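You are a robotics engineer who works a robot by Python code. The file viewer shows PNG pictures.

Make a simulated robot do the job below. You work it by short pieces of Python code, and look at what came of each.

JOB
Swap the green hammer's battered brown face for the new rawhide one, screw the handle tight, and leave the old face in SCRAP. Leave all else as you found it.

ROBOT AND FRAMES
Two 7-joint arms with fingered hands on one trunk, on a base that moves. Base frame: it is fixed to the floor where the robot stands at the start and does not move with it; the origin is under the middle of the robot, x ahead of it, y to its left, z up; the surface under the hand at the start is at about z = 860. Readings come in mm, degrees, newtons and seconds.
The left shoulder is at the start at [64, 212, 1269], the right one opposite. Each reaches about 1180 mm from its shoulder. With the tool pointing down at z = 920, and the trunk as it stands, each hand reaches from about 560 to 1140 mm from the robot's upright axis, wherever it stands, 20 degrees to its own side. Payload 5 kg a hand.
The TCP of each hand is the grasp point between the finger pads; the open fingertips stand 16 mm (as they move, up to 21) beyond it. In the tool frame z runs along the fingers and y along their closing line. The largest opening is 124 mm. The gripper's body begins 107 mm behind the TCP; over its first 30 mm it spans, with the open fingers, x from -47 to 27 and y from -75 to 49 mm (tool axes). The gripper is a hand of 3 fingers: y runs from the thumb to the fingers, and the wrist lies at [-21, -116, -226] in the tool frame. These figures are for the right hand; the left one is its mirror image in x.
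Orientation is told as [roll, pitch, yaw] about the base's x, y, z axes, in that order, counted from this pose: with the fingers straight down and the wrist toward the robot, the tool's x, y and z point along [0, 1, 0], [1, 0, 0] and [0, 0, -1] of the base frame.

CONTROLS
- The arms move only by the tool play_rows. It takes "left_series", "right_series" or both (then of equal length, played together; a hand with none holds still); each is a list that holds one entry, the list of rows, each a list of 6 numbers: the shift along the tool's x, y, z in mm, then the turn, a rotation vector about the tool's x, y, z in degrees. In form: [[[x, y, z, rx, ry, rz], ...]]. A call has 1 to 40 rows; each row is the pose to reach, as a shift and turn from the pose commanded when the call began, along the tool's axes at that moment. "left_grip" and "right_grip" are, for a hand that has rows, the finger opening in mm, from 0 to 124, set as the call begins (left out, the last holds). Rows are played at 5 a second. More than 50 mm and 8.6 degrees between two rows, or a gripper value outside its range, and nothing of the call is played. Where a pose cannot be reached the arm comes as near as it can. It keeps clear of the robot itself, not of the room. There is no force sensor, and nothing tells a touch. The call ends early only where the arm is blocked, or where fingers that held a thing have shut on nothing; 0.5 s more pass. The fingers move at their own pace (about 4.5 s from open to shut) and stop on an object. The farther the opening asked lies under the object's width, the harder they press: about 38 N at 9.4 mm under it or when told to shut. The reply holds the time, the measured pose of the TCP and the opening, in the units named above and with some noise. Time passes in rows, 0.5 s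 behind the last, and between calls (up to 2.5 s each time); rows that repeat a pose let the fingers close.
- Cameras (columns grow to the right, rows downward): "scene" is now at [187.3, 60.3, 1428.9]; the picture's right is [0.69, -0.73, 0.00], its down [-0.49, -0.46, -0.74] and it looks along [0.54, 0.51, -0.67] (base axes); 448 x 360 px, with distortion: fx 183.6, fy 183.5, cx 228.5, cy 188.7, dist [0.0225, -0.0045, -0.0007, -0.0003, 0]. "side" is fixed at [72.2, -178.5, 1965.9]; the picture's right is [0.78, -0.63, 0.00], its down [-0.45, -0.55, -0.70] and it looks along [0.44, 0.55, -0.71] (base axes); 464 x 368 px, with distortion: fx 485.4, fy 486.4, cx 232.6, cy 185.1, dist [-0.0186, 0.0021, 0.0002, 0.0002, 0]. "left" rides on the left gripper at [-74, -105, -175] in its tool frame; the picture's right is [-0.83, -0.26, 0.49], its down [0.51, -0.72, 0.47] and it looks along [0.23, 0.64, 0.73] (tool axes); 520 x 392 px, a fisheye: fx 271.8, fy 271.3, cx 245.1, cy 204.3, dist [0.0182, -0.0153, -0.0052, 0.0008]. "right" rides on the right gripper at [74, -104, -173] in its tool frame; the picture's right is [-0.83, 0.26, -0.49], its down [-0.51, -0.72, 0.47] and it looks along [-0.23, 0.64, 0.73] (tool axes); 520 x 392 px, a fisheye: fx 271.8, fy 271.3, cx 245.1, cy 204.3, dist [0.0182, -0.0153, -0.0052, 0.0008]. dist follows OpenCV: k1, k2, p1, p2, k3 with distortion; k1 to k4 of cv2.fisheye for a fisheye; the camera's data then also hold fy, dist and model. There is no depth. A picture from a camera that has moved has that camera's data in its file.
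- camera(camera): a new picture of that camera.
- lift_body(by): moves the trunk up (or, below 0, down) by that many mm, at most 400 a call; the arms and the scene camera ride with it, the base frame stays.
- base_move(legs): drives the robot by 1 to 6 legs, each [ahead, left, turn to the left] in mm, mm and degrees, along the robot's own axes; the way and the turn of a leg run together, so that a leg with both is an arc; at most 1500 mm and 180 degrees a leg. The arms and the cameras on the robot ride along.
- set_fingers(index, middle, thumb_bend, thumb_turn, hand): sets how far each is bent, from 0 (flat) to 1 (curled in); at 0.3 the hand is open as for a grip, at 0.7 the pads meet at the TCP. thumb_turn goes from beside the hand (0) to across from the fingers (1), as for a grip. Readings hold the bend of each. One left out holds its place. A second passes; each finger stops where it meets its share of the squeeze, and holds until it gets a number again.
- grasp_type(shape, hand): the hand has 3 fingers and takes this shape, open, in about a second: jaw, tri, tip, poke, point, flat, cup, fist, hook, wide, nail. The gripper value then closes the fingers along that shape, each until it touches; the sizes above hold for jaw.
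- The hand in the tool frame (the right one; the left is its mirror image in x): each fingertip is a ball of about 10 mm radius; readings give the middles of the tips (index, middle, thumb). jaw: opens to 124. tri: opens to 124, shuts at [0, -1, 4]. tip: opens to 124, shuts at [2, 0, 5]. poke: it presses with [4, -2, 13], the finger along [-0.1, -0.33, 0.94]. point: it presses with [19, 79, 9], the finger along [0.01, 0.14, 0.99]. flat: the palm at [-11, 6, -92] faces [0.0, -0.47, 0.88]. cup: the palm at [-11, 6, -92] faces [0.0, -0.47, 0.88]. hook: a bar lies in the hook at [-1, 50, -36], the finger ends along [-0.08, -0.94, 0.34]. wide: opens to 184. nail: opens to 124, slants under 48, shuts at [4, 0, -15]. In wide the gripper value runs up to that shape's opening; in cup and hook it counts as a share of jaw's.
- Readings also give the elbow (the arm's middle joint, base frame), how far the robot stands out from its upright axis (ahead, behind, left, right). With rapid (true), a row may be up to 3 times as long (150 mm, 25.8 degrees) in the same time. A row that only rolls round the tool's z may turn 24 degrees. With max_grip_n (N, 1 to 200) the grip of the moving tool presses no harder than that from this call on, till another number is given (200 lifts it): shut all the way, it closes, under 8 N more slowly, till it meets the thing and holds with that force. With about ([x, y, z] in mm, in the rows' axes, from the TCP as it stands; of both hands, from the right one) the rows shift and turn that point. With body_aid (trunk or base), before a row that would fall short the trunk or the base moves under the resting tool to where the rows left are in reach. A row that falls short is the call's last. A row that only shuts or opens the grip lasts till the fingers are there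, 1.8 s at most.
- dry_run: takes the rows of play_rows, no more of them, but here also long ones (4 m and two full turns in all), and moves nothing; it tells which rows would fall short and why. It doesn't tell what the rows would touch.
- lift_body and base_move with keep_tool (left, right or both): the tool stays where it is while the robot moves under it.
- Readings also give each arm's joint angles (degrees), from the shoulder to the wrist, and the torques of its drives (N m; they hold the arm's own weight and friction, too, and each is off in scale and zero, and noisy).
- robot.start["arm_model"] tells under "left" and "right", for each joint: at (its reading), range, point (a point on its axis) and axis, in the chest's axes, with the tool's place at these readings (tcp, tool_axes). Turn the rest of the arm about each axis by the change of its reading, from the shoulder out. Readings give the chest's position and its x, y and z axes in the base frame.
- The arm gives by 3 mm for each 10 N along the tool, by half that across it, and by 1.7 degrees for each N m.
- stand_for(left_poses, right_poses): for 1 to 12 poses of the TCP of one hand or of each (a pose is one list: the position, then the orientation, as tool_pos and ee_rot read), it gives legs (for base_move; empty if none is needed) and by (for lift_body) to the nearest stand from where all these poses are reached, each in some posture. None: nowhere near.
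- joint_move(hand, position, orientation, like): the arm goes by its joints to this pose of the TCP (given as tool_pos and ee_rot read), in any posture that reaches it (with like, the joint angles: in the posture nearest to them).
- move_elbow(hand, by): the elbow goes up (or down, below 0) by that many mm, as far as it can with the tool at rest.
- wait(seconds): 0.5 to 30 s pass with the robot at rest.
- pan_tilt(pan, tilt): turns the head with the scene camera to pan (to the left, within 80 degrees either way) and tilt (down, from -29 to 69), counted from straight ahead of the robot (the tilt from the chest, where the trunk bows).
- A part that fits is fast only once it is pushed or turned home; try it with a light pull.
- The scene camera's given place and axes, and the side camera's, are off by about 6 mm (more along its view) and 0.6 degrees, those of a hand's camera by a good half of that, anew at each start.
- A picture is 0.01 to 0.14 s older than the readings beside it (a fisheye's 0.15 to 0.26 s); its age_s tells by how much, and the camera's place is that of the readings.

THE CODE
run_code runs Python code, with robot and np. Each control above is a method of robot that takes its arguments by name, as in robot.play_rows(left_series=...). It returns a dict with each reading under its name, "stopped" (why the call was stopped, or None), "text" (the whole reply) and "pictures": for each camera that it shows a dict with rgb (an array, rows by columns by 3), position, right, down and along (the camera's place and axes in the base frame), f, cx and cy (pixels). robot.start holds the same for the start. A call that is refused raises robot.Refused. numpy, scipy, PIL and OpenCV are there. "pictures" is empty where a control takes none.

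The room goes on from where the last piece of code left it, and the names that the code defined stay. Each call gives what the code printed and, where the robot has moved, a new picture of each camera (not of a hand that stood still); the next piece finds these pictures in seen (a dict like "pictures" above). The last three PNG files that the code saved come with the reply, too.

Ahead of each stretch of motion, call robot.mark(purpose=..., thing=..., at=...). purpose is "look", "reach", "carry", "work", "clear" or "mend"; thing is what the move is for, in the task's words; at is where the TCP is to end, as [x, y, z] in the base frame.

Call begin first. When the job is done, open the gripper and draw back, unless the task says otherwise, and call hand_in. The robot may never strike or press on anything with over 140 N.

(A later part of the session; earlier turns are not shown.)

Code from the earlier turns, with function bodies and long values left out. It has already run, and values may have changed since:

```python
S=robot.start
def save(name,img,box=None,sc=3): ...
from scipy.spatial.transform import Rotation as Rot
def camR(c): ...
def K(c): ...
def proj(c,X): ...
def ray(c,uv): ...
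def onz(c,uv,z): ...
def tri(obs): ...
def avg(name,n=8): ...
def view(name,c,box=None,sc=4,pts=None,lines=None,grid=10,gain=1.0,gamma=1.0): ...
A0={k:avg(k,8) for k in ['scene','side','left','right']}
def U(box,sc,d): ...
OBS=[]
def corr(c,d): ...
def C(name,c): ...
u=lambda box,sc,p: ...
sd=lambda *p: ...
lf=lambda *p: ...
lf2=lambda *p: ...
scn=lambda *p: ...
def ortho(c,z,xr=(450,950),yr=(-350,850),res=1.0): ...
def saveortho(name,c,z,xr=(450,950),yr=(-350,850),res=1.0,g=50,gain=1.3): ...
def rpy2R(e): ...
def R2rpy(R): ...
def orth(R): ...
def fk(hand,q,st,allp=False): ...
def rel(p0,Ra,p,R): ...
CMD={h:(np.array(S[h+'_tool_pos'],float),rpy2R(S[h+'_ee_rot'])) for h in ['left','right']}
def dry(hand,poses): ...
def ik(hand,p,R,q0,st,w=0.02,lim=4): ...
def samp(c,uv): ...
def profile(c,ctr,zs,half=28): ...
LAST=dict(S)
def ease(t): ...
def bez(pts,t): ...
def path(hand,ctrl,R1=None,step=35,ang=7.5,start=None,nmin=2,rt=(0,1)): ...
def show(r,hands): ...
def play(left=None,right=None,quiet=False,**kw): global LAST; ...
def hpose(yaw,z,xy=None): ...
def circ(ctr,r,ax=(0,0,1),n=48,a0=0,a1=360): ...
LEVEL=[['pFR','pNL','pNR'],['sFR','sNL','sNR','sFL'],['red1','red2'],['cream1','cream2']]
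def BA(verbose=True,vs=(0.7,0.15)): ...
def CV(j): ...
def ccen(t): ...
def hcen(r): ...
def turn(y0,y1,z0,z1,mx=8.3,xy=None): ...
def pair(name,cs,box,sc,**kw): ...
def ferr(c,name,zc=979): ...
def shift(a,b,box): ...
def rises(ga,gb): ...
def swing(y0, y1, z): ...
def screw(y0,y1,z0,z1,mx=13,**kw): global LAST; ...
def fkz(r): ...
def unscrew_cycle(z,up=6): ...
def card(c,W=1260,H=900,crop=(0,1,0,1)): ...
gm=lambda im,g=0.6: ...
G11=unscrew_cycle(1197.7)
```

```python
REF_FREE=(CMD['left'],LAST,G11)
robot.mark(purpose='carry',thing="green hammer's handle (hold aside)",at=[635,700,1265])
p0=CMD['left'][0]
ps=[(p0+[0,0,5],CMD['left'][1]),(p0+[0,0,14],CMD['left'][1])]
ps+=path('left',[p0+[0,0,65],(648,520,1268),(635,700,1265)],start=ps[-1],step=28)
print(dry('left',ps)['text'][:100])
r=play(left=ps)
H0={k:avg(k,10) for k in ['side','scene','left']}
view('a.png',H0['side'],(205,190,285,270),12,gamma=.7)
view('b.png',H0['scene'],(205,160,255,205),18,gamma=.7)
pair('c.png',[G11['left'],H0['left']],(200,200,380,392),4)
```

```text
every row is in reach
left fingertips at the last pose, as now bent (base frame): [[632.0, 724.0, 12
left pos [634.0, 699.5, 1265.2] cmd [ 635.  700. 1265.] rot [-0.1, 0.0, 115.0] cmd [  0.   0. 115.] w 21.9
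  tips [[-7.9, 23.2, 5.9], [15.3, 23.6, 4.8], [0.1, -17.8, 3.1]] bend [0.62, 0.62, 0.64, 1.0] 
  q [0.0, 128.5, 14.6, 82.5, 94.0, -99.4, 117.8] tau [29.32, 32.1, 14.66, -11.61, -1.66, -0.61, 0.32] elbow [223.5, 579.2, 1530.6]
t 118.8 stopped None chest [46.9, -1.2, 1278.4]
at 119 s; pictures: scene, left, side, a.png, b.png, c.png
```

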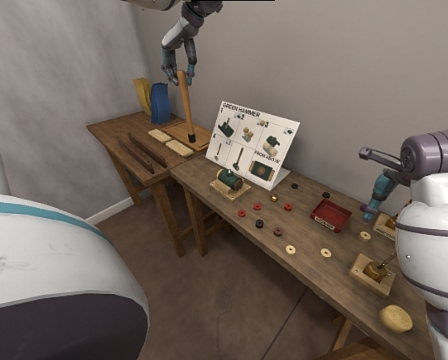

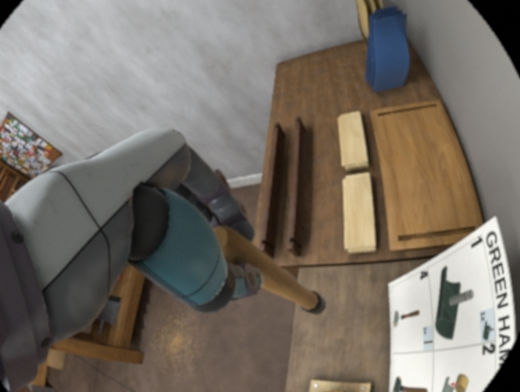

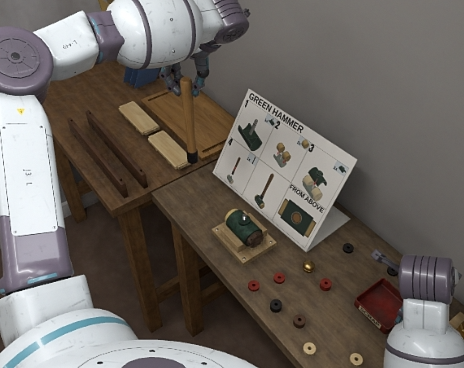

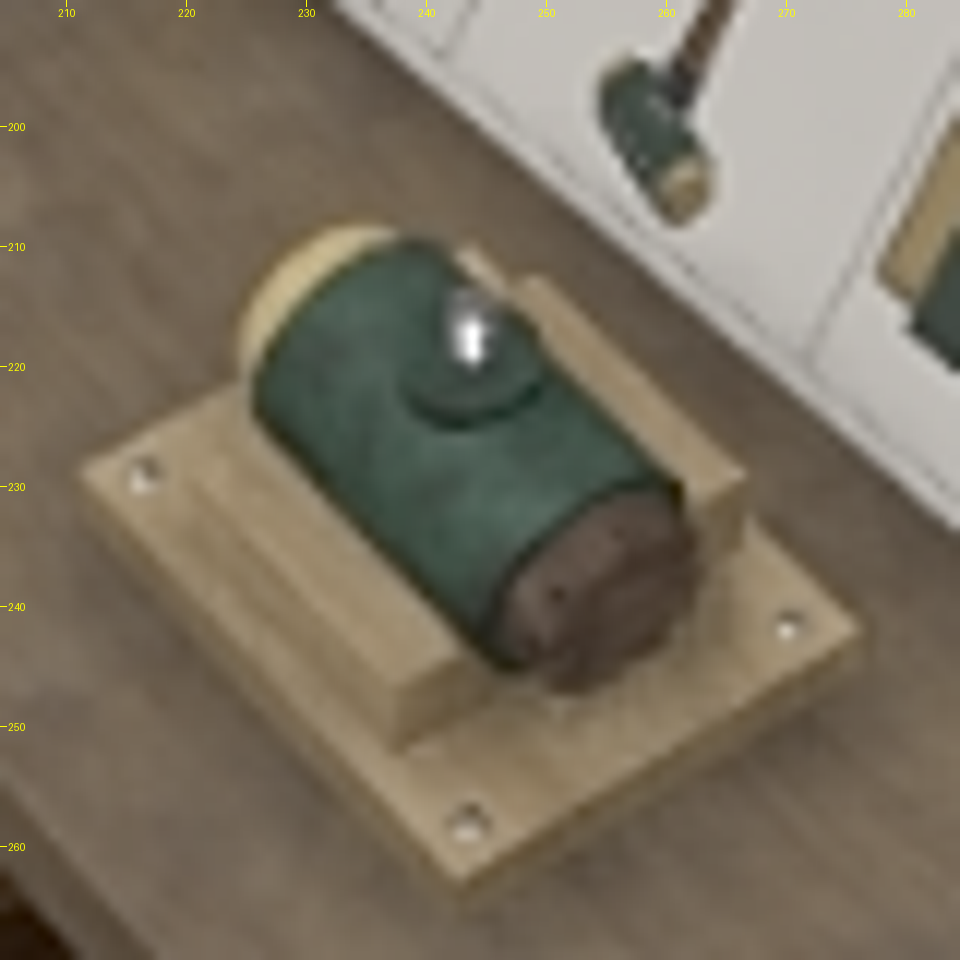

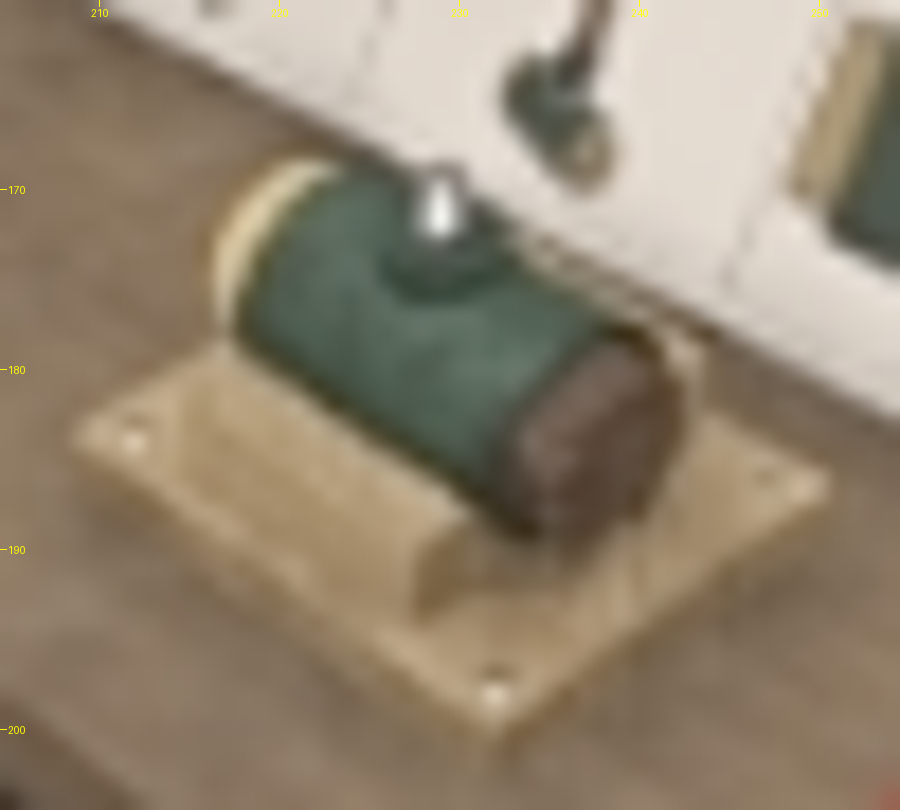

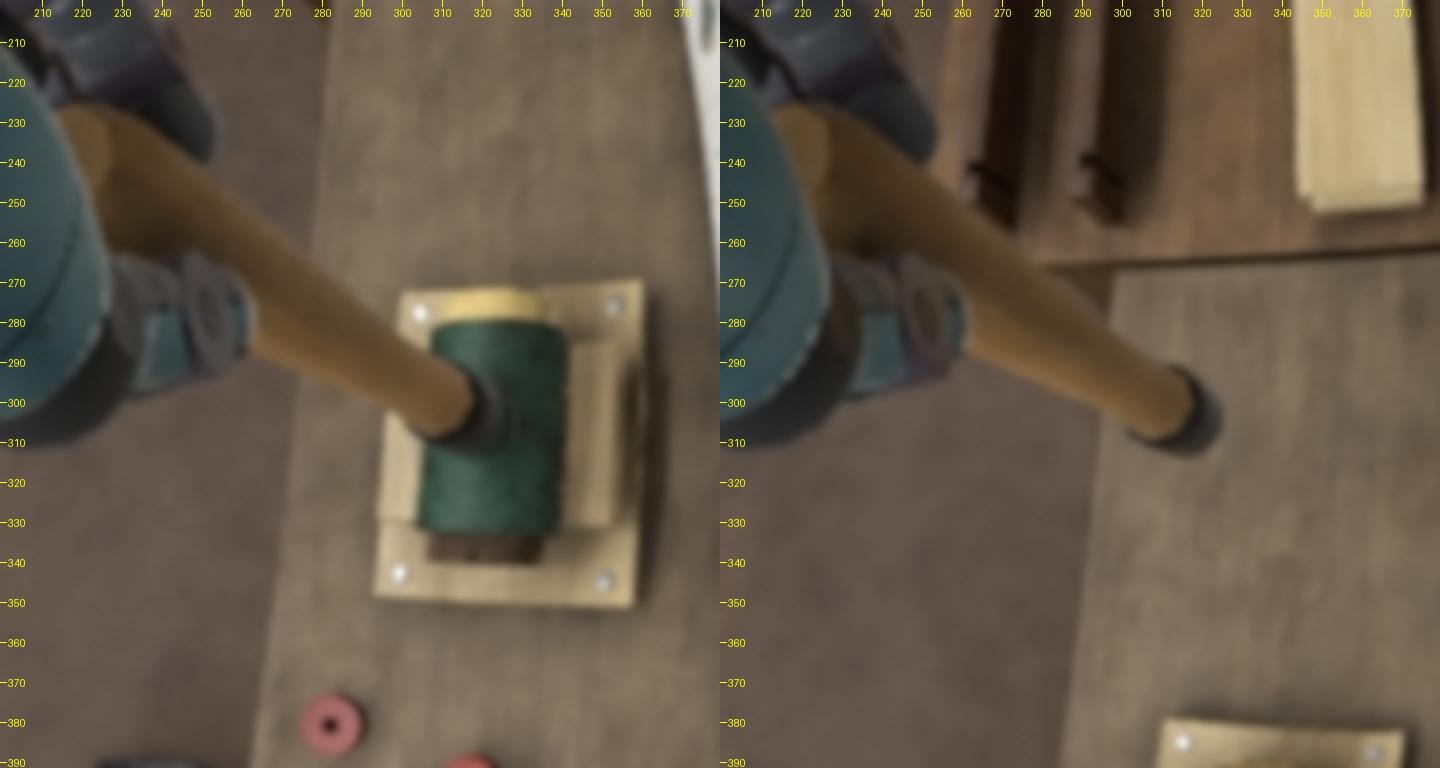

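```python
YAW=-2.3
AX=np.array([np.sin(np.radians(2.3)),np.cos(np.radians(2.3)),0]); NX=np.array([AX[1],-AX[0],0]); ZZ=np.array([0,0,1.])
def sim(hand,ps,every=3,st=None,q=None):
    st=st or LAST
    q=np.array(st[hand+'_joint angles']) if q is None else q
    for i,(p,R) in enumerate(ps):
        q,e=ik(hand,np.array(p,float),R,q,st)
        if i%every==0 or i==len(ps)-1:
            pts=fk(hand,q,st,True)[2]; print(np.round(p),q.round(0),round(e,1),'elbow',pts[3].round(0),'wrist',pts[5].round(0))
    return q
ps=path('right',[(700,150,1050),(640,430,1050),(648,487,995)],rpy2R([0,0,YAW]))
ps2=ps+path('right',[(648,487,915)],start=ps[-1])
print(dry('right',ps2)['text']); sim('right',ps2)
# model overlay
def head_lines(c0,zax,R=32,Rf=27,Lh=49,Lf=63):
    c0=np.r_[c0[:2],zax]; L=[]
    for s in (-Lh,Lh): L.append(circ(c0+AX*s,R,AX,a0=0,a1=180))
    for s in (-Lf,Lf): L.append(circ(c0+AX*s,Rf,AX))
    for s in (-1,1): L.append(np.array([c0+AX*Lh+NX*R*s,c0-AX*Lh+NX*R*s]))
    L.append(circ(c0+ZZ*37,16)); L.append(circ(c0+ZZ*55,6))
    return L
sdc=dict(CV(2)); sdc['rgb']=H0['side']['rgb']
view('a.png',sdc,(205,190,285,270),12,gamma=.7,lines=head_lines([647.5,487.3],907))
view('b.png',CV(4),(285,260,390,365),9,gamma=.7,lines=head_lines([647.5,487.3],907))
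view('c.png',CV(1),(265,150,385,265),8,gamma=.7,lines=head_lines([647.5,487.3],907))
```

```text
right hand would fall short: row 20, 21, 22, 23, 24, 25 (row 20: joint 2 at its end (1 is at the shoulder); short by 5.0 mm and 0.0 degrees; no clear posture reaches the last pose from here; it does with the base 71.0 mm ahead and 71.0 to the left; it does with the tool turned by [11.0, 10.0, 0.0] degrees about the base axes; with body_aid the robot looks for a place from which the rows are in reach)
right fingertips at the last pose, as now bent (base frame): [[719.0, 491.0, 911.0], [719.0, 466.0, 910.0], [575.0, 488.0, 913.0]]
[ 748.   19. 1025.] [  69.    6.  -33.  107.   10. -109.   36.] 0.0 elbow [ 420. -247.  949.] wrist [ 633.   -2. 1251.]
[ 732.   68. 1032.] [  72.    5.  -39.  106.   11. -111.   42.] 0.0 elbow [ 436. -233.  966.] wrist [ 616.   47. 1258.]
[ 709.  147. 1039.] [  80.    4.  -52.  103.   18. -111.   57.] 0.0 elbow [ 474. -222. 1019.] wrist [ 593.  127. 1264.]
[ 685.  246. 1041.] [  85.   -3.  -59.   96.   19. -111.   65.] 0.0 elbow [ 488. -153. 1052.] wrist [ 569.  226. 1266.]
[ 664.  344. 1036.] [  87.  -14.  -63.   86.   17. -110.   69.] 0.0 elbow [ 477.  -68. 1071.] wrist [ 548.  325. 1261.]
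[ 652.  421. 1023.] [  97.  -19.  -74.   75.   29. -102.   81.] 0.0 elbow [ 488.  -24. 1146.] wrist [ 535.  404. 1249.]
[ 647.  468. 1008.] [110. -19. -90.  72.  48. -89.  93.] 23.8 elbow [ 504.  -23. 1234.] wrist [ 530.  419. 1232.]
[648. 487. 995.] [108. -19. -90.  72.  46. -87.  94.] 38.6 elbow [ 503.  -23. 1221.] wrist [ 530.  419. 1218.]
[648. 487. 915.] [ 99. -19. -90.  70.  37. -86.  92.] 39.5 elbow [ 489.  -23. 1150.] wrist [ 529.  418. 1138.]
at 119 s; pictures: scene, side, a.png, b.png, c.png
```

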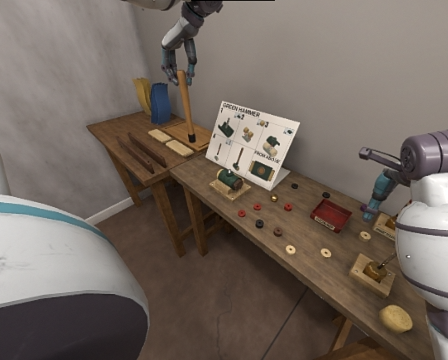

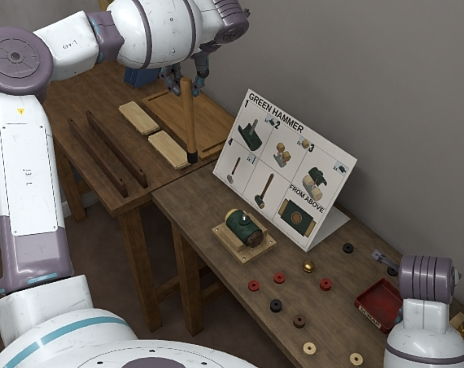

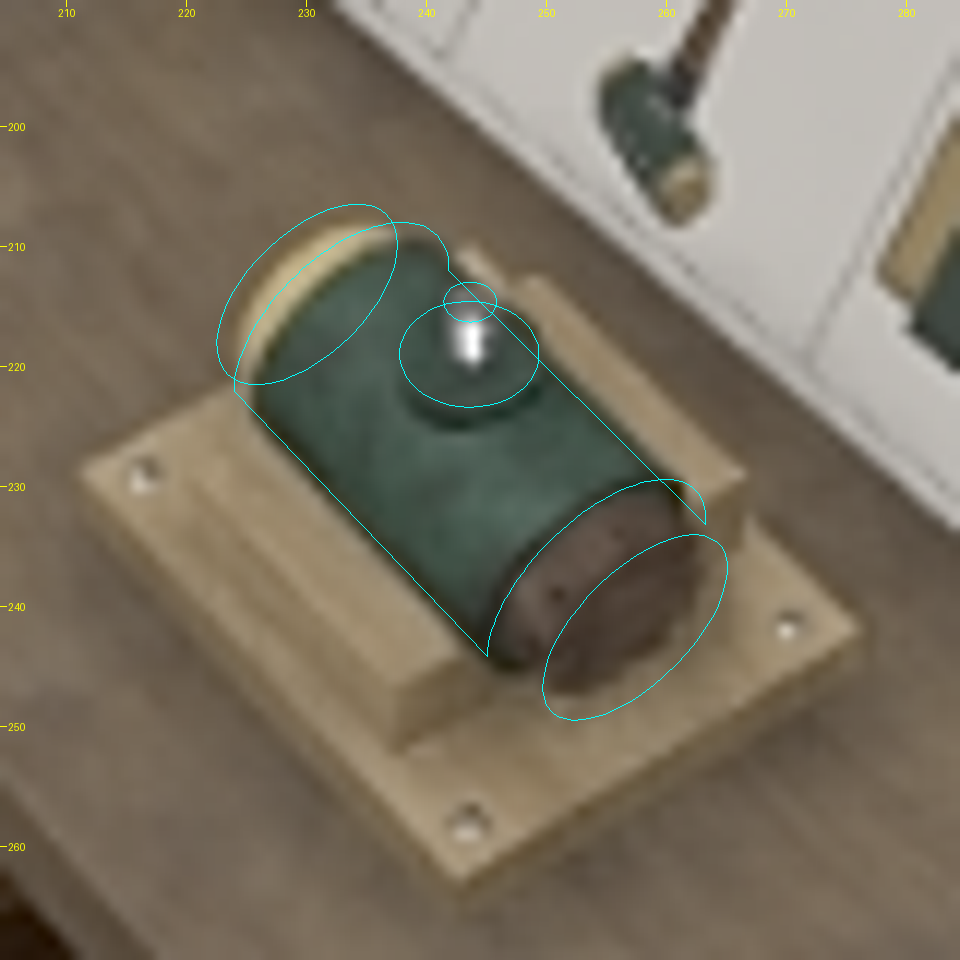

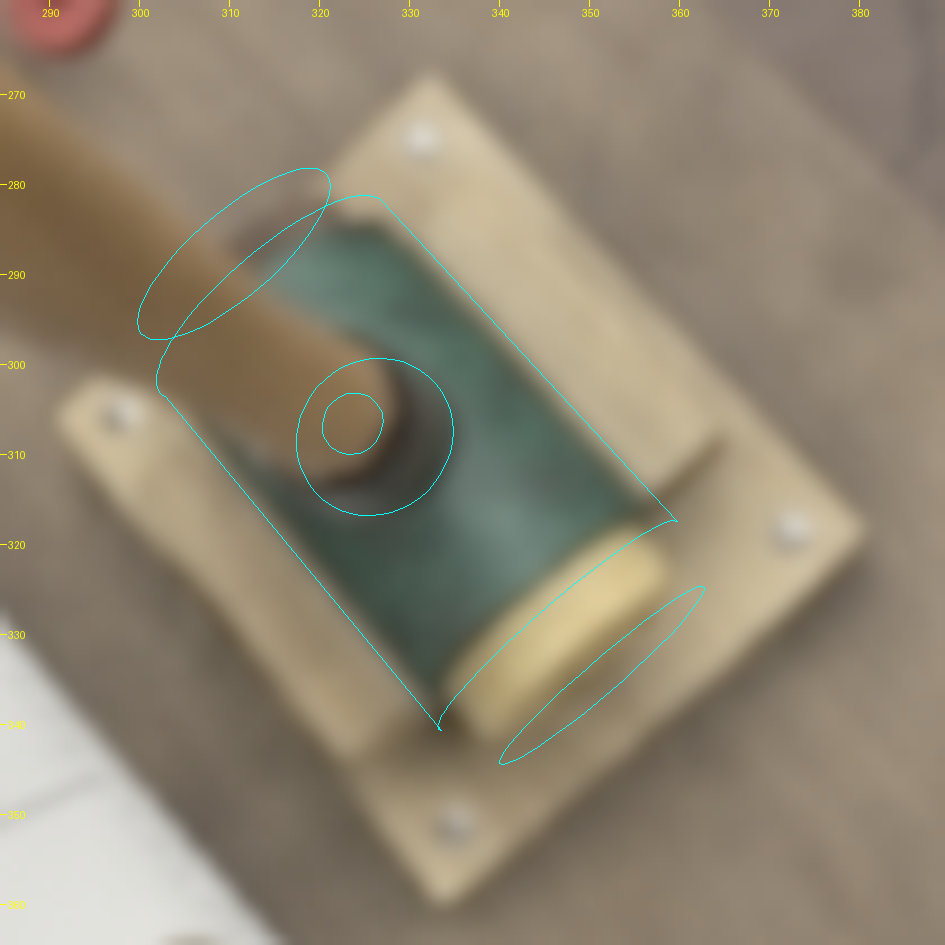

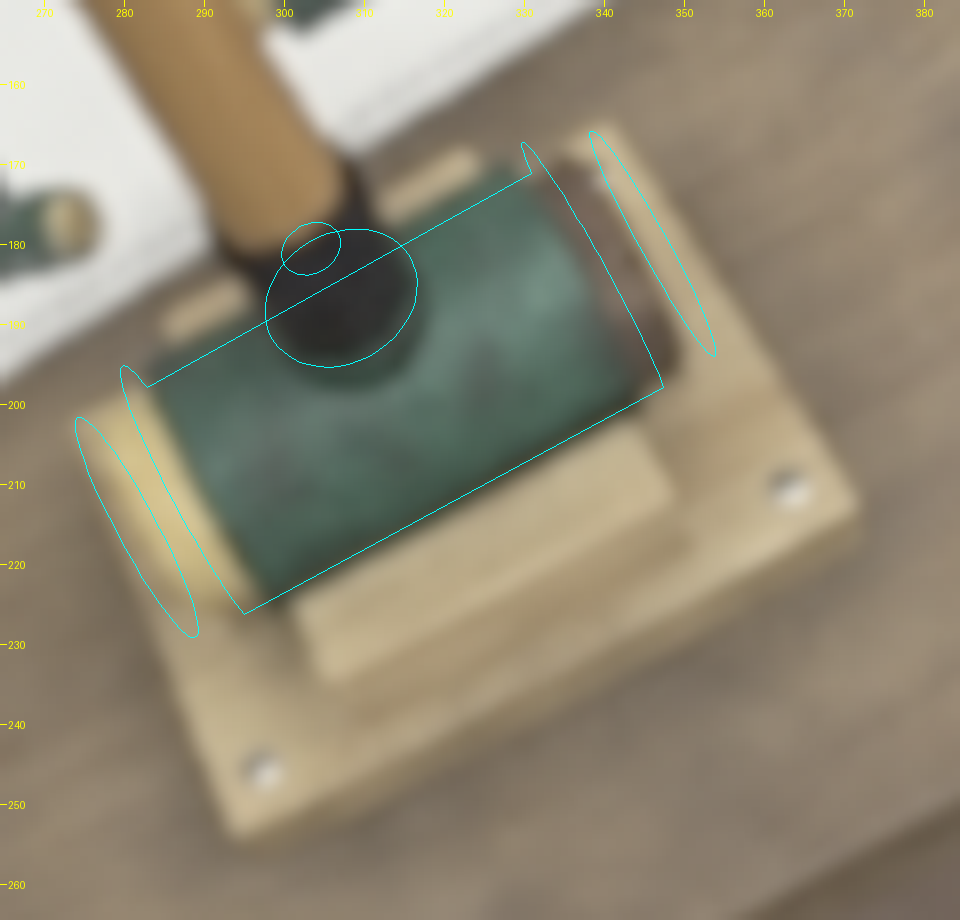

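```python
def stb(dx,dy,th):
    Rz=Rot.from_euler('z',th,degrees=True).as_matrix(); st=dict(LAST)
    st['chest position']=Rz@np.array([46.4,0,1277.7])+[dx,dy,0]; st['chest axes']=np.array(S['chest axes'])@Rz.T
    return st
def Rtilt(th,yaw=YAW): return rpy2R([th,0,yaw])
def Rpick(th,psi):
    t=np.radians(th); h=np.array([np.cos(np.radians(psi)),np.sin(np.radians(psi)),0])
    z=h*np.cos(t)-ZZ*np.sin(t); x=-ZZ*np.cos(t)-h*np.sin(t); return np.c_[x,np.cross(z,x),z]
print(Rtilt(25))
for b in [(0,130,0),(0,80,6),(-20,100,6),(0,0,13)]:
    st=stb(*b); print('BASE',b)
    q=np.array(LAST['right_joint angles'])
    for nm,p,R in [('mid',(680,250,1040),Rtilt(0)),('hover',(648,487,995),Rtilt(0)),('cap',(648,487,918),Rtilt(0)),('face',(647,452,918),Rtilt(25)),('capdown',(655,140,875),Rtilt(0)),('scrap',(785,90,900),Rtilt(0))]+[('pick%d'%a,(545,-145,885),Rpick(25,a)) for a in (-20,10,40)]:
        q,e=ik('right',np.array(p,float),R,q,st); print('  ',nm,q.round(0),round(e,1),fk('right',q,st,True)[2][3].round(0))
    q=np.array(LAST['left_joint angles'])
    for y in (115,70,25,-20,-65,-110):
        q,e=ik('left',*hpose(y,1195),q,st); print('   L',y,q.round(0),round(e,1))
```

```text
[[ 0.04  1.    0.02]
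 [ 0.91 -0.04  0.42]
 [ 0.42  0.   -0.91]]
BASE (0, 130, 0)
   mid [  86.   12.  -60.  110.   29. -111.   69.] 0.0 [ 491. -153. 1061.]
   hover [  88.  -13.  -69.   86.   21. -107.   76.] 0.0 [ 481.   55. 1074.]
   cap [  83.  -11.  -74.   84.   18. -101.   78.] 0.0 [ 466.   45. 1039.]
   face [ 73.   2. -67. 100.  15. -85.  86.] 0.0 [433. -64. 962.]
   capdown [ 75.  29. -67. 117.  23. -95.  72.] 0.0 [ 406. -288. 1003.]
   scrap [ 80.  30. -63. 101.  30. -85.  61.] 0.0 [ 431. -291. 1042.]
   pick-20 [ 62.  80. -84. 140. -35. -44.  26.] 0.0 [ 138. -547. 1180.]
   pick10 [  76.   88.  -93.  129. -120.  -10.  106.] 0.1 [ 106. -558. 1234.]
   pick40 [ 122.   76. -143.  113. -160.  -39.  139.] 53.5 [ 205. -540. 1258.]
   L 115 [ -15.  143.   36.  102.  111. -103.  155.] 0.0
   L 70 [ -8. 134.  36. 116.  89. -89. 123.] 0.0
   L 25 [ -3. 119.  35. 123.  78. -71.  81.] 0.0
   L -20 [ -6. 108.  41. 117.  95. -56.  22.] 0.0
   L -65 [-21. 109.  54. 103. 128. -64. -41.] 0.0
   L -110 [-32. 119.  62.  89. 142. -89. -85.] 0.0
BASE (0, 80, 6)
   mid [  90.   15.  -63.  109.   32. -111.   76.] 0.0 [ 528. -171. 1089.]
   hover [  92.  -11.  -71.   82.   25. -106.   81.] 0.0 [ 503.   44. 1102.]
   cap [  87.  -10.  -75.   80.   22. -100.   83.] 0.0 [ 490.   36. 1066.]
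   face [ 77.   4. -69.  98.  17. -85.  93.] 0.0 [474. -80. 990.]
   capdown [ 78.  31. -71. 117.  25. -97.  80.] 0.0 [ 459. -306. 1028.]
   scrap [ 83.  33. -67. 103.  31. -86.  68.] 0.0 [ 474. -320. 1066.]
   pick-20 [ 43.  79. -68. 140. -39. -49.  26.] 18.3 [ 188. -578. 1153.]
   pick10 [ 45.  90. -66. 134. -83. -14.  68.] 0.1 [ 162. -597. 1243.]
   pick40 [ 43.  87. -54. 120. -14.  34.  -8.] 0.0 [ 172. -594. 1228.]
   L 115 [ -21.  143.   45.   98.  105. -106.  151.] 0.0
   L 70 [-15. 134.  44. 112.  85. -91. 117.] 0.0
   L 25 [-12. 120.  45. 118.  77. -70.  75.] 0.0
   L -20 [-19. 111.  53. 111.  98. -55.  14.] 0.0
   L -65 [-33. 114.  66.  97. 129. -68. -47.] 0.0
   L -110 [-42. 124.  73.  82. 140. -94. -89.] 0.0
BASE (-20, 100, 6)
   mid [  87.   15.  -58.  108.   29. -111.   70.] 0.0 [ 498. -157. 1067.]
   hover [  89.  -10.  -67.   82.   21. -106.   77.] 0.0 [ 479.   53. 1082.]
   cap [  85.   -9.  -71.   80.   18. -101.   79.] 0.0 [ 465.   43. 1047.]
   face [ 74.   4. -64.  98.  15. -84.  87.] 0.0 [439. -68. 970.]
   capdown [ 74.  32. -65. 116.  23. -96.  74.] 0.0 [ 420. -293. 1007.]
   scrap [ 80.  33. -61. 101.  30. -86.  63.] 0.0 [ 443. -299. 1045.]
   pick-20 [ 57.  81. -79. 140. -36. -49.  28.] 2.7 [ 177. -563. 1183.]
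   pick10 [ 58.  90. -77. 131. -96. -13.  83.] 0.1 [ 140. -577. 1248.]
   pick40 [ 54.  87. -65. 116. -14.  38.  -8.] 0.0 [ 157. -573. 1229.]
   L 115 [ -27.  143.   53.   94.  102. -111.  152.] 0.0
   L 70 [-22. 134.  53. 110.  83. -95. 117.] 0.0
   L 25 [-20. 121.  54. 116.  76. -73.  75.] 0.0
   L -20 [-27. 113.  62. 110.  96. -57.  16.] 0.0
   L -65 [-40. 116.  75.  95. 126. -69. -44.] 0.0
   L -110 [-47. 127.  80.  80. 137. -96. -86.] 0.0
BASE (0, 0, 13)
   mid [  94.   15.  -67.  104.   34. -111.   82.] 0.0 [ 565. -184. 1116.]
   hover [  96.  -12.  -73.   72.   28. -103.   85.] 0.0 [ 511.   36. 1135.]
   cap [ 92. -11. -77.  70.  25. -98.  87.] 0.0 [ 500.   31. 1098.]
   face [ 82.   3. -71.  91.  18. -84.  99.] 0.0 [ 508.  -91. 1021.]
   capdown [ 82.  30. -75. 115.  26. -99.  88.] 0.0 [ 518. -316. 1048.]
   scrap [ 86.  34. -71. 102.  32. -88.  76.] 0.0 [ 527. -344. 1086.]
   pick-20 [ 28.  69. -55. 140. -40. -58.  18.] 37.7 [ 241. -609. 1072.]
   pick10 [ 29.  88. -53. 139. -56. -24.  40.] 0.0 [ 242. -651. 1226.]
   pick40 [ 32.  90. -49. 126.  -2.  23. -19.] 0.0 [ 245. -652. 1245.]
   L 115 [ -30.  143.   55.   91.   96. -109.  142.] 0.0
   L 70 [-25. 133.  54. 106.  79. -91. 108.] 0.0
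   L 25 [-24. 121.  57. 110.  77. -68.  64.] 0.0
   L -20 [-34. 115.  68. 102. 103. -57.   2.] 0.0
   L -65 [-46. 121.  80.  85. 129. -75. -54.] 0.0
   L -110 [ -51.  132.   84.   69.  135. -104.  -95.] 0.0
at 119 s; pictures: none, as the robot has not moved
```

```python
robot.mark(purpose='reach',thing="upper half of the green hammer's head",at=[648,487,918])
before=dict(LAST)
r=robot.base_move(legs=[[0,115,0]]); LAST=r
print(r['text'])
def resync(h,r=None):
    r=r or LAST
    p,R=fk(h,r[h+'_joint angles'],r); p2=np.array(r[h+'_tool_pos']); R2=rpy2R(r[h+'_ee_rot'])
    CMD[h]=((p+2*p2)/3,orth(R+R2)); print('resync',h,CMD[h][0],R2rpy(CMD[h][1]))
resync('left'); resync('right')
ps=path('right',[(715,220,1045),(650,430,1040),(648,487,992)],rpy2R([0,0,YAW]))
d=dry('right',ps+path('right',[(648,490,915)],start=ps[-1]))['text']; print(d)
if d.startswith('every'):
    r=play(right=ps,right_grip=84)
```

```text
time_s: 120.3
left_tool_pos: [634.8, 817.0, 1263.0]
left_ee_rot: [0.0, 0.2, 115.0]
left_width: 21.9
left_shape: jaw
left_bend: [0.62, 0.62, 0.64, 1.0]
left_fingertips: [[-7.9, 23.2, 5.9], [15.3, 23.6, 4.8], [0.1, -17.8, 3.1]]
left_joint angles: [0.0, 128.5, 14.7, 82.4, 94.1, -99.4, 117.7]
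left_joint torques: [28.34, 32.85, 14.65, -10.0, -1.33, -0.57, 0.26]
left_elbow: [220.6, 693.6, 1533.6]
right_tool_pos: [751.7, 123.8, 1023.2]
right_ee_rot: [-0.2, 0.0, 0.0]
right_width: 124.0
right_shape: jaw
right_bend: [0.3, 0.3, 0.3, 0.97]
right_fingertips: [[8.8, 71.4, 3.8], [-16.1, 71.8, 4.5], [0.2, -71.6, 1.4]]
right_joint angles: [68.5, 7.3, -32.1, 107.0, 10.4, -108.9, 34.9]
right_joint torques: [39.56, -3.95, 10.22, 9.53, -0.8, 0.95, 0.23]
right_elbow: [418.2, -137.3, 948.6]
trunk travel left (down, up): [-462.0, 102.0]
robot x, y, heading: [-3.3, 113.9, 0.2]
stands out: [848.0, 260.0, 767.0, 329.0]
chest position: [46.4, 117.4, 1277.8]
chest axes: [[0.91, -0.0011, -0.4146], [-0.0002, 1.0, -0.0031], [0.4146, 0.0029, 0.91]]
head pan, tilt: [43.3, 42.1]
resync left [ 634.7   816.94 1262.86] [  0.     0.22 114.98]
resync right [ 751.86  123.96 1023.23] [-0.21  0.02 -0.04]
every row is in reach
right fingertips at the last pose, as now bent (base frame): [[719.0, 494.0, 912.0], [719.0, 469.0, 911.0], [576.0, 490.0, 914.0]]
right pos [647.1, 484.3, 994.9] cmd [648. 487. 992.] rot [0.0, 0.0, -2.0] cmd [ 0.   0.  -2.3] w 84.0
  tips [[8.4, 51.9, 6.2], [-16.1, 51.4, 4.4], [0.2, -53.1, 3.7]] bend [0.43, 0.43, 0.43, 0.99] 
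  q [107.0, -10.4, -88.7, 83.8, 45.4, -95.0, 93.7] tau [40.27, -5.48, 19.1, 2.2, -1.5, -0.15, 0.09] elbow [525.0, 21.3, 1209.0]
t 124.6 stopped None chest [46.1, 115.4, 1279.1]
at 125 s; pictures: scene, right, left, side
```

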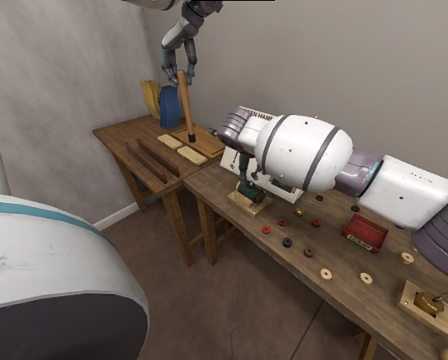

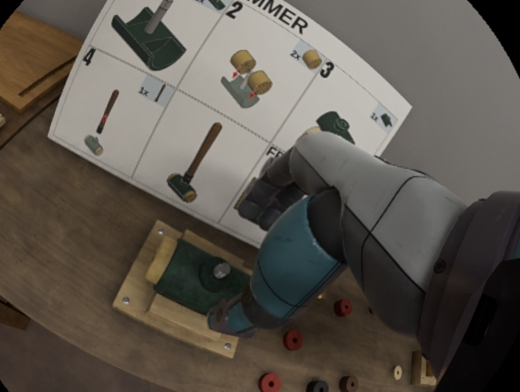

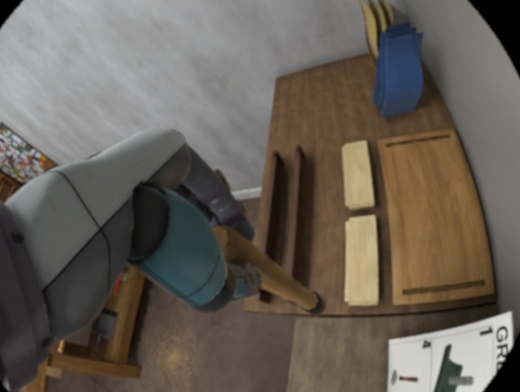

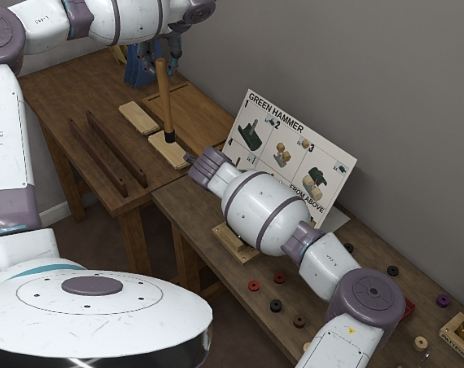

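```python
H1={k:avg(k,10) for k in ['side','scene','right']}; ST_H1=dict(LAST)
view('a.png',H1['right'],(100,205,300,392),6,gamma=.6)
view('b.png',H1['right'],(240,280,420,392),6,gamma=.6)
view('c.png',H1['scene'],(215,170,448,340),5,gamma=.8)
```

```text
at 125 s; pictures: a.png, b.png, c.png
```

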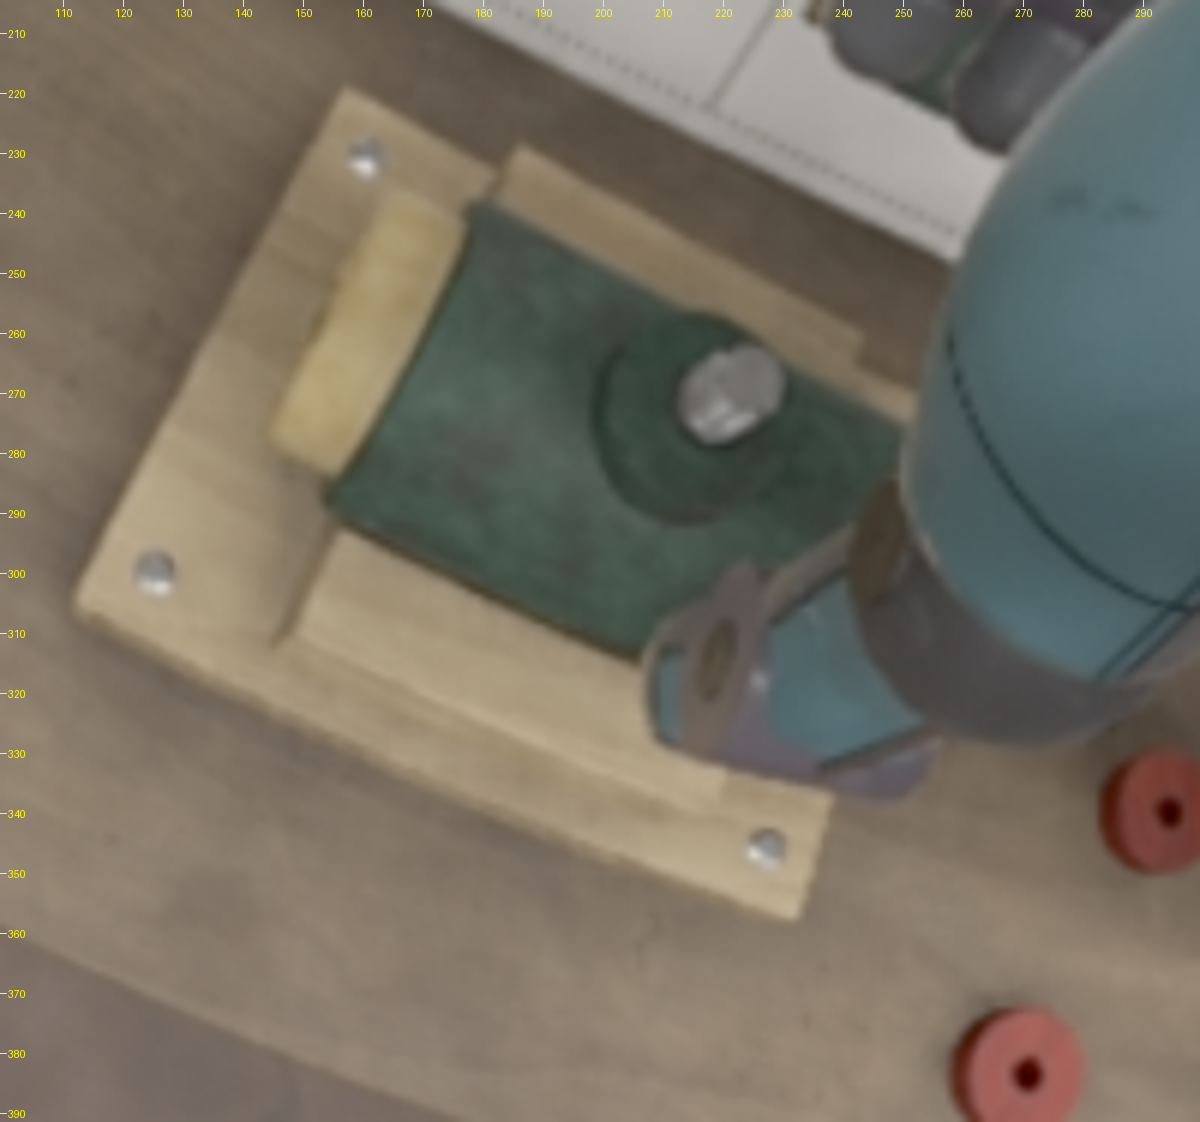

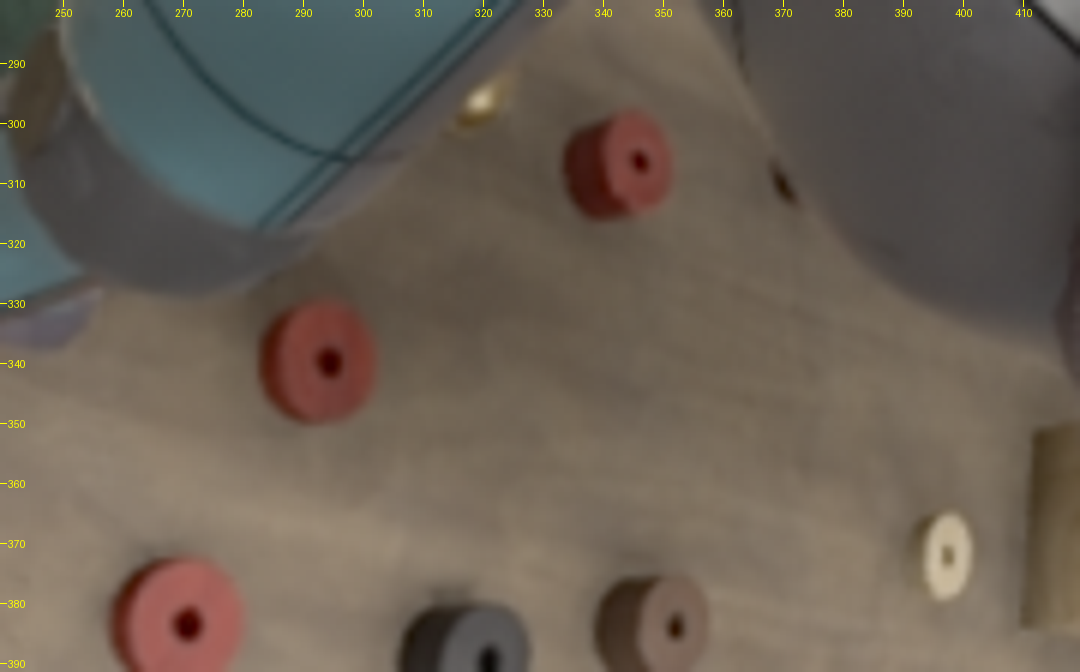

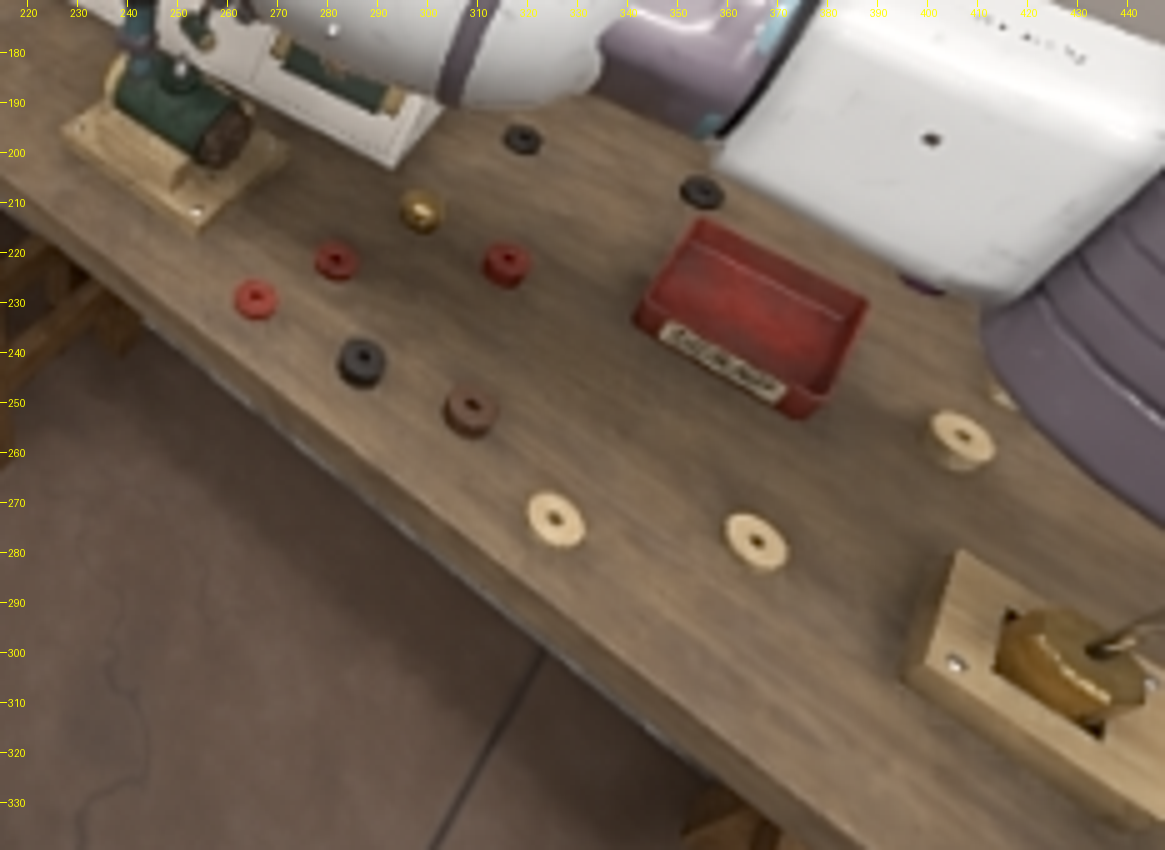

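```python
o=U((100,205),6,dict(sFL=(366,158),sNL=(155,574),sNR=(767,849),pNL=(72,607),pNR=(799,921),pFL=(345,86),kNL=(290,633),kNR=(721,816),kFL=(520,143),kFR=(864,330),stud=(751,379),red1=(1028,1075)))
o.update(U((240,280),6,dict(red2=(330,361),red3=(640,161),black1=(489,660),brown=(676,627),cream2=(948,556))))
OBS.append(('right',H1['right'],o))
OBS[1][2].update(U((265,150),9,dict(kNL=(368,768),kNR=(757,560),kFR=(527,165))))
OBS[2][2].update(U((200,130),8,dict(kNL=(165,790),kNR=(300,938),kFR=(538,797)))); OBS[2][2].update(U((205,190),12,dict(stud=(469,305),kFL=(538,274))))
OBS[4][2].update(U((285,260),9,dict(kNL=(722,433),pFL=(442,906))))
OBS[0][2].update(U((205,160),18,dict(stud=(440,182))))
OBS.append(('scene',H1['scene'],U((215,170),5,dict(sNR=(197,210),red1=(256,296),red2=(336,259),red3=(508,259),black1=(364,357),brown=(472,405),cream1=(555,518),cream2=(757,541),cream3=(963,436),cBR=(393,168),pNL=(60,129),pNR=(197,232)))))
LEVEL[0].append('pFL'); LEVEL.append(['kNL','kNR','kFL','kFR'])
PT=BA(vs=(1.0,0.2))
def ball_lines(c,st,h,r=10):
    R=rpy2R(st[h+'_ee_rot']); p=np.array(st[h+'_tool_pos']); L=[]
    for t in st[h+'_fingertips']:
        X=p+R@np.array(t); L.append(circ(X,r,X-np.array(c['position'])))
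    return L
MOUNT={'right':(np.array([74,-104,-173.]),None),'left':(np.array([-74,-105,-175.]),None)}
for h in MOUNT: MOUNT[h]=(MOUNT[h][0],camR(A0[h])@rpy2R(S[h+'_ee_rot']))
def tool_from_cam(h,c):
    R=camR(c).T@MOUNT[h][1]; return np.array(c['position'])-R@MOUNT[h][0],R
p,R=tool_from_cam('right',H1['right']); print(p,R2rpy(R))
def st_cam(h,c,st):
    p,R=tool_from_cam(h,c); s=dict(st); s[h+'_tool_pos']=p; s[h+'_ee_rot']=R2rpy(R); return s
c=C('right',H1['right'])
view('a.png',c,(130,180,310,360),6,gamma=.6,lines=ball_lines(c,st_cam('right',H1['right'],LAST),'right'),pts=np.array(list(PT.values())))
view('b.png',CV(5),(130,215,270,335),8,gamma=.6,lines=head_lines(PT['stud'],904.5,30,25.4,44.5,57))
```

```text
0 scene rms 0.18 worst sNL 0.59 V [ 0.07  0.06  0.03 -0.05 -0.01  0.06]
1 left rms 0.19 worst kNR 0.52 V [0.33 0.36 0.51 0.16 0.2  0.23]
2 side rms 0.12 worst kNR 0.44 V [ 0.21  0.03  0.16 -0.   -0.03  0.01]
3 right rms 0.07 worst cream2 0.17 V [ 0.52  0.22 -0.76 -0.14 -0.   -0.05]
4 left rms 0.17 worst kNL 0.42 V [-0.12 -0.4  -0.48 -0.42 -0.2  -0.98]
5 right rms 0.21 worst kNR 0.88 V [-0.4  -0.44  0.27  0.02  0.15  0.15]
6 scene rms 0.25 worst pNR 1.09 V [ 0.11  0.16  0.14 -0.    0.    0.06]
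scene [ 2.86  3.52  8.13 -0.27 -0.07  0.59]
side [ 3.44  0.41  7.75 -0.01 -0.16  0.04]
left [ 1.03 -0.19  0.42 -0.53  0.01 -0.38]
right [ 0.55 -1.06 -5.95 -0.28  0.35  0.21]
{'bf1': [856.1, 275.4, 863.6], 'black1': [570.1, 264.8, 873.9], 'brown': [585.7, 196.6, 874.3], 'cBL': [739.1, 756.1, 867.2], 'cBR': [754.0, 339.6, 860.1], 'cTL': [894.3, 765.0, 1120.9], 'cTR': [902.8, 344.0, 1122.5], 'cream1': [555.3, 129.7, 866.4], 'cream2': [621.5, 41.4, 866.4], 'cream3': [770.8, -30.6, 873.1], 'hTop': [649.2, 487.0, 1215.4], 'jigR': [664.3, -113.8, 883.0], 'kFL': [701.4, 524.8, 902.0], 'kFR': [698.6, 445.2, 902.0], 'kNL': [597.4, 529.2, 902.0], 'kNR': [594.8, 448.7, 902.2], 'pFL': [710.4, 559.6, 874.3], 'pFR': [704.9, 410.0, 874.4], 'pNL': [589.9, 563.8, 874.5], 'pNR': [584.9, 414.1, 874.3], 'red1': [566.5, 347.6, 866.1], 'red2': [635.3, 322.7, 866.1], 'red3': [714.8, 229.0, 873.8], 'sFL': [697.0, 548.8, 874.9], 'sFR': [692.6, 421.0, 875.0], 'sNL': [601.6, 552.3, 874.8], 'sNR': [597.1, 424.9, 874.9], 'stN': [838.3, -51.0, 885.7], 'stud': [647.9, 487.0, 961.6]}
[646.74 482.65 995.52] [ 0.08 -0.13 -2.  ]
at 125 s; pictures: a.png, b.png
```

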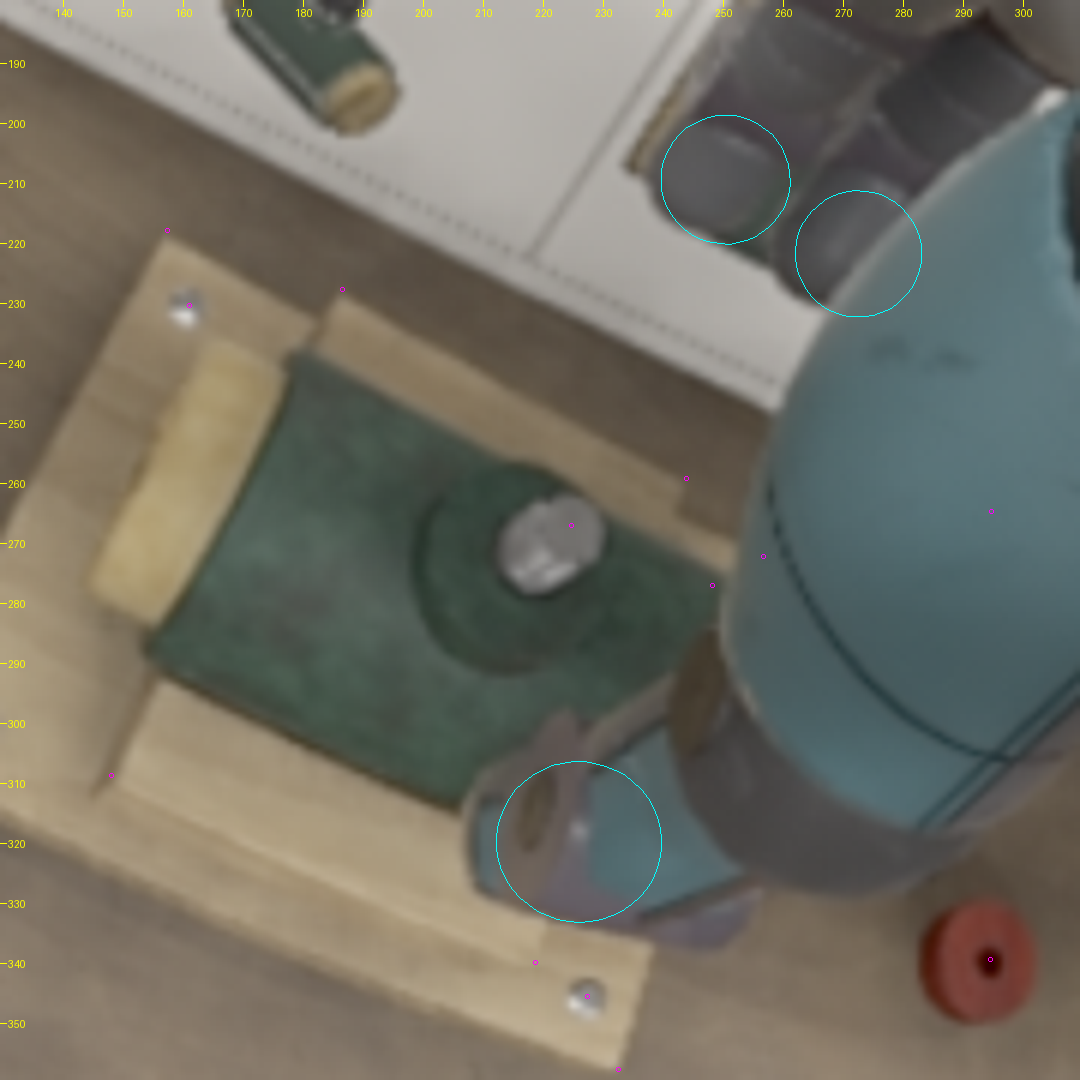

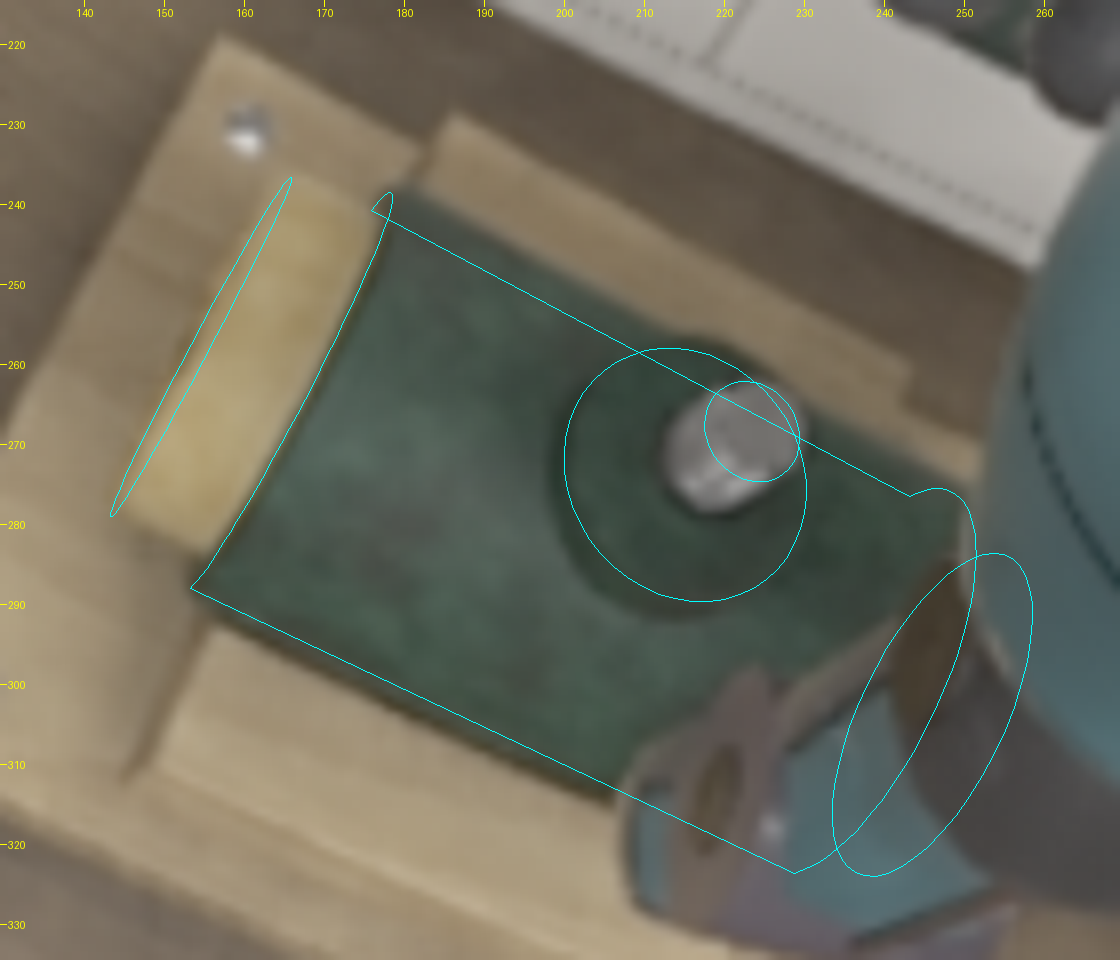

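```python
YAW=-2.0; AX=np.array([np.sin(np.radians(2.0)),np.cos(np.radians(2.0)),0]); NX=np.array([AX[1],-AX[0],0])
HC=np.array([647.9,487.0,904.5])
CMD['right']=(np.array([646.9,483.3,995.2]),rpy2R([0,0,-2.0]))
r=play(right=path('right',[(648,489,965),(648,489,920)],step=20))
H2={k:avg(k,8) for k in ['scene','right']}
p,R=tool_from_cam('right',H2['right']); print(p,R2rpy(R))
c=C('right',H2['right'])
view('a.png',c,(90,150,330,380),5,gamma=.6,lines=head_lines(HC,904.5,30,25.4,44.5,57),pts=np.array(list(PT.values())))
view('b.png',H2['scene'],(220,160,280,220),14,gamma=.7)
```

```text
right pos [647.3, 489.4, 918.6] cmd [648. 489. 920.] rot [0.0, -0.1, -2.0] cmd [ 0.  0. -2.] w 83.9
  tips [[8.4, 51.9, 6.2], [-14.5, 52.3, 4.7], [0.2, -53.1, 3.7]] bend [0.43, 0.43, 0.43, 0.99] 
  q [102.7, -11.2, -93.4, 80.7, 41.7, -90.5, 95.4] tau [37.42, -6.96, 16.85, 2.48, -0.85, -0.03, 0.08] elbow [518.8, 31.6, 1173.9]
t 126.0 stopped None chest [45.6, 115.0, 1279.4]
[648.46 488.88 919.73] [ 0.04 -0.27 -2.07]
at 126 s; pictures: scene, right, side, a.png, b.png
```

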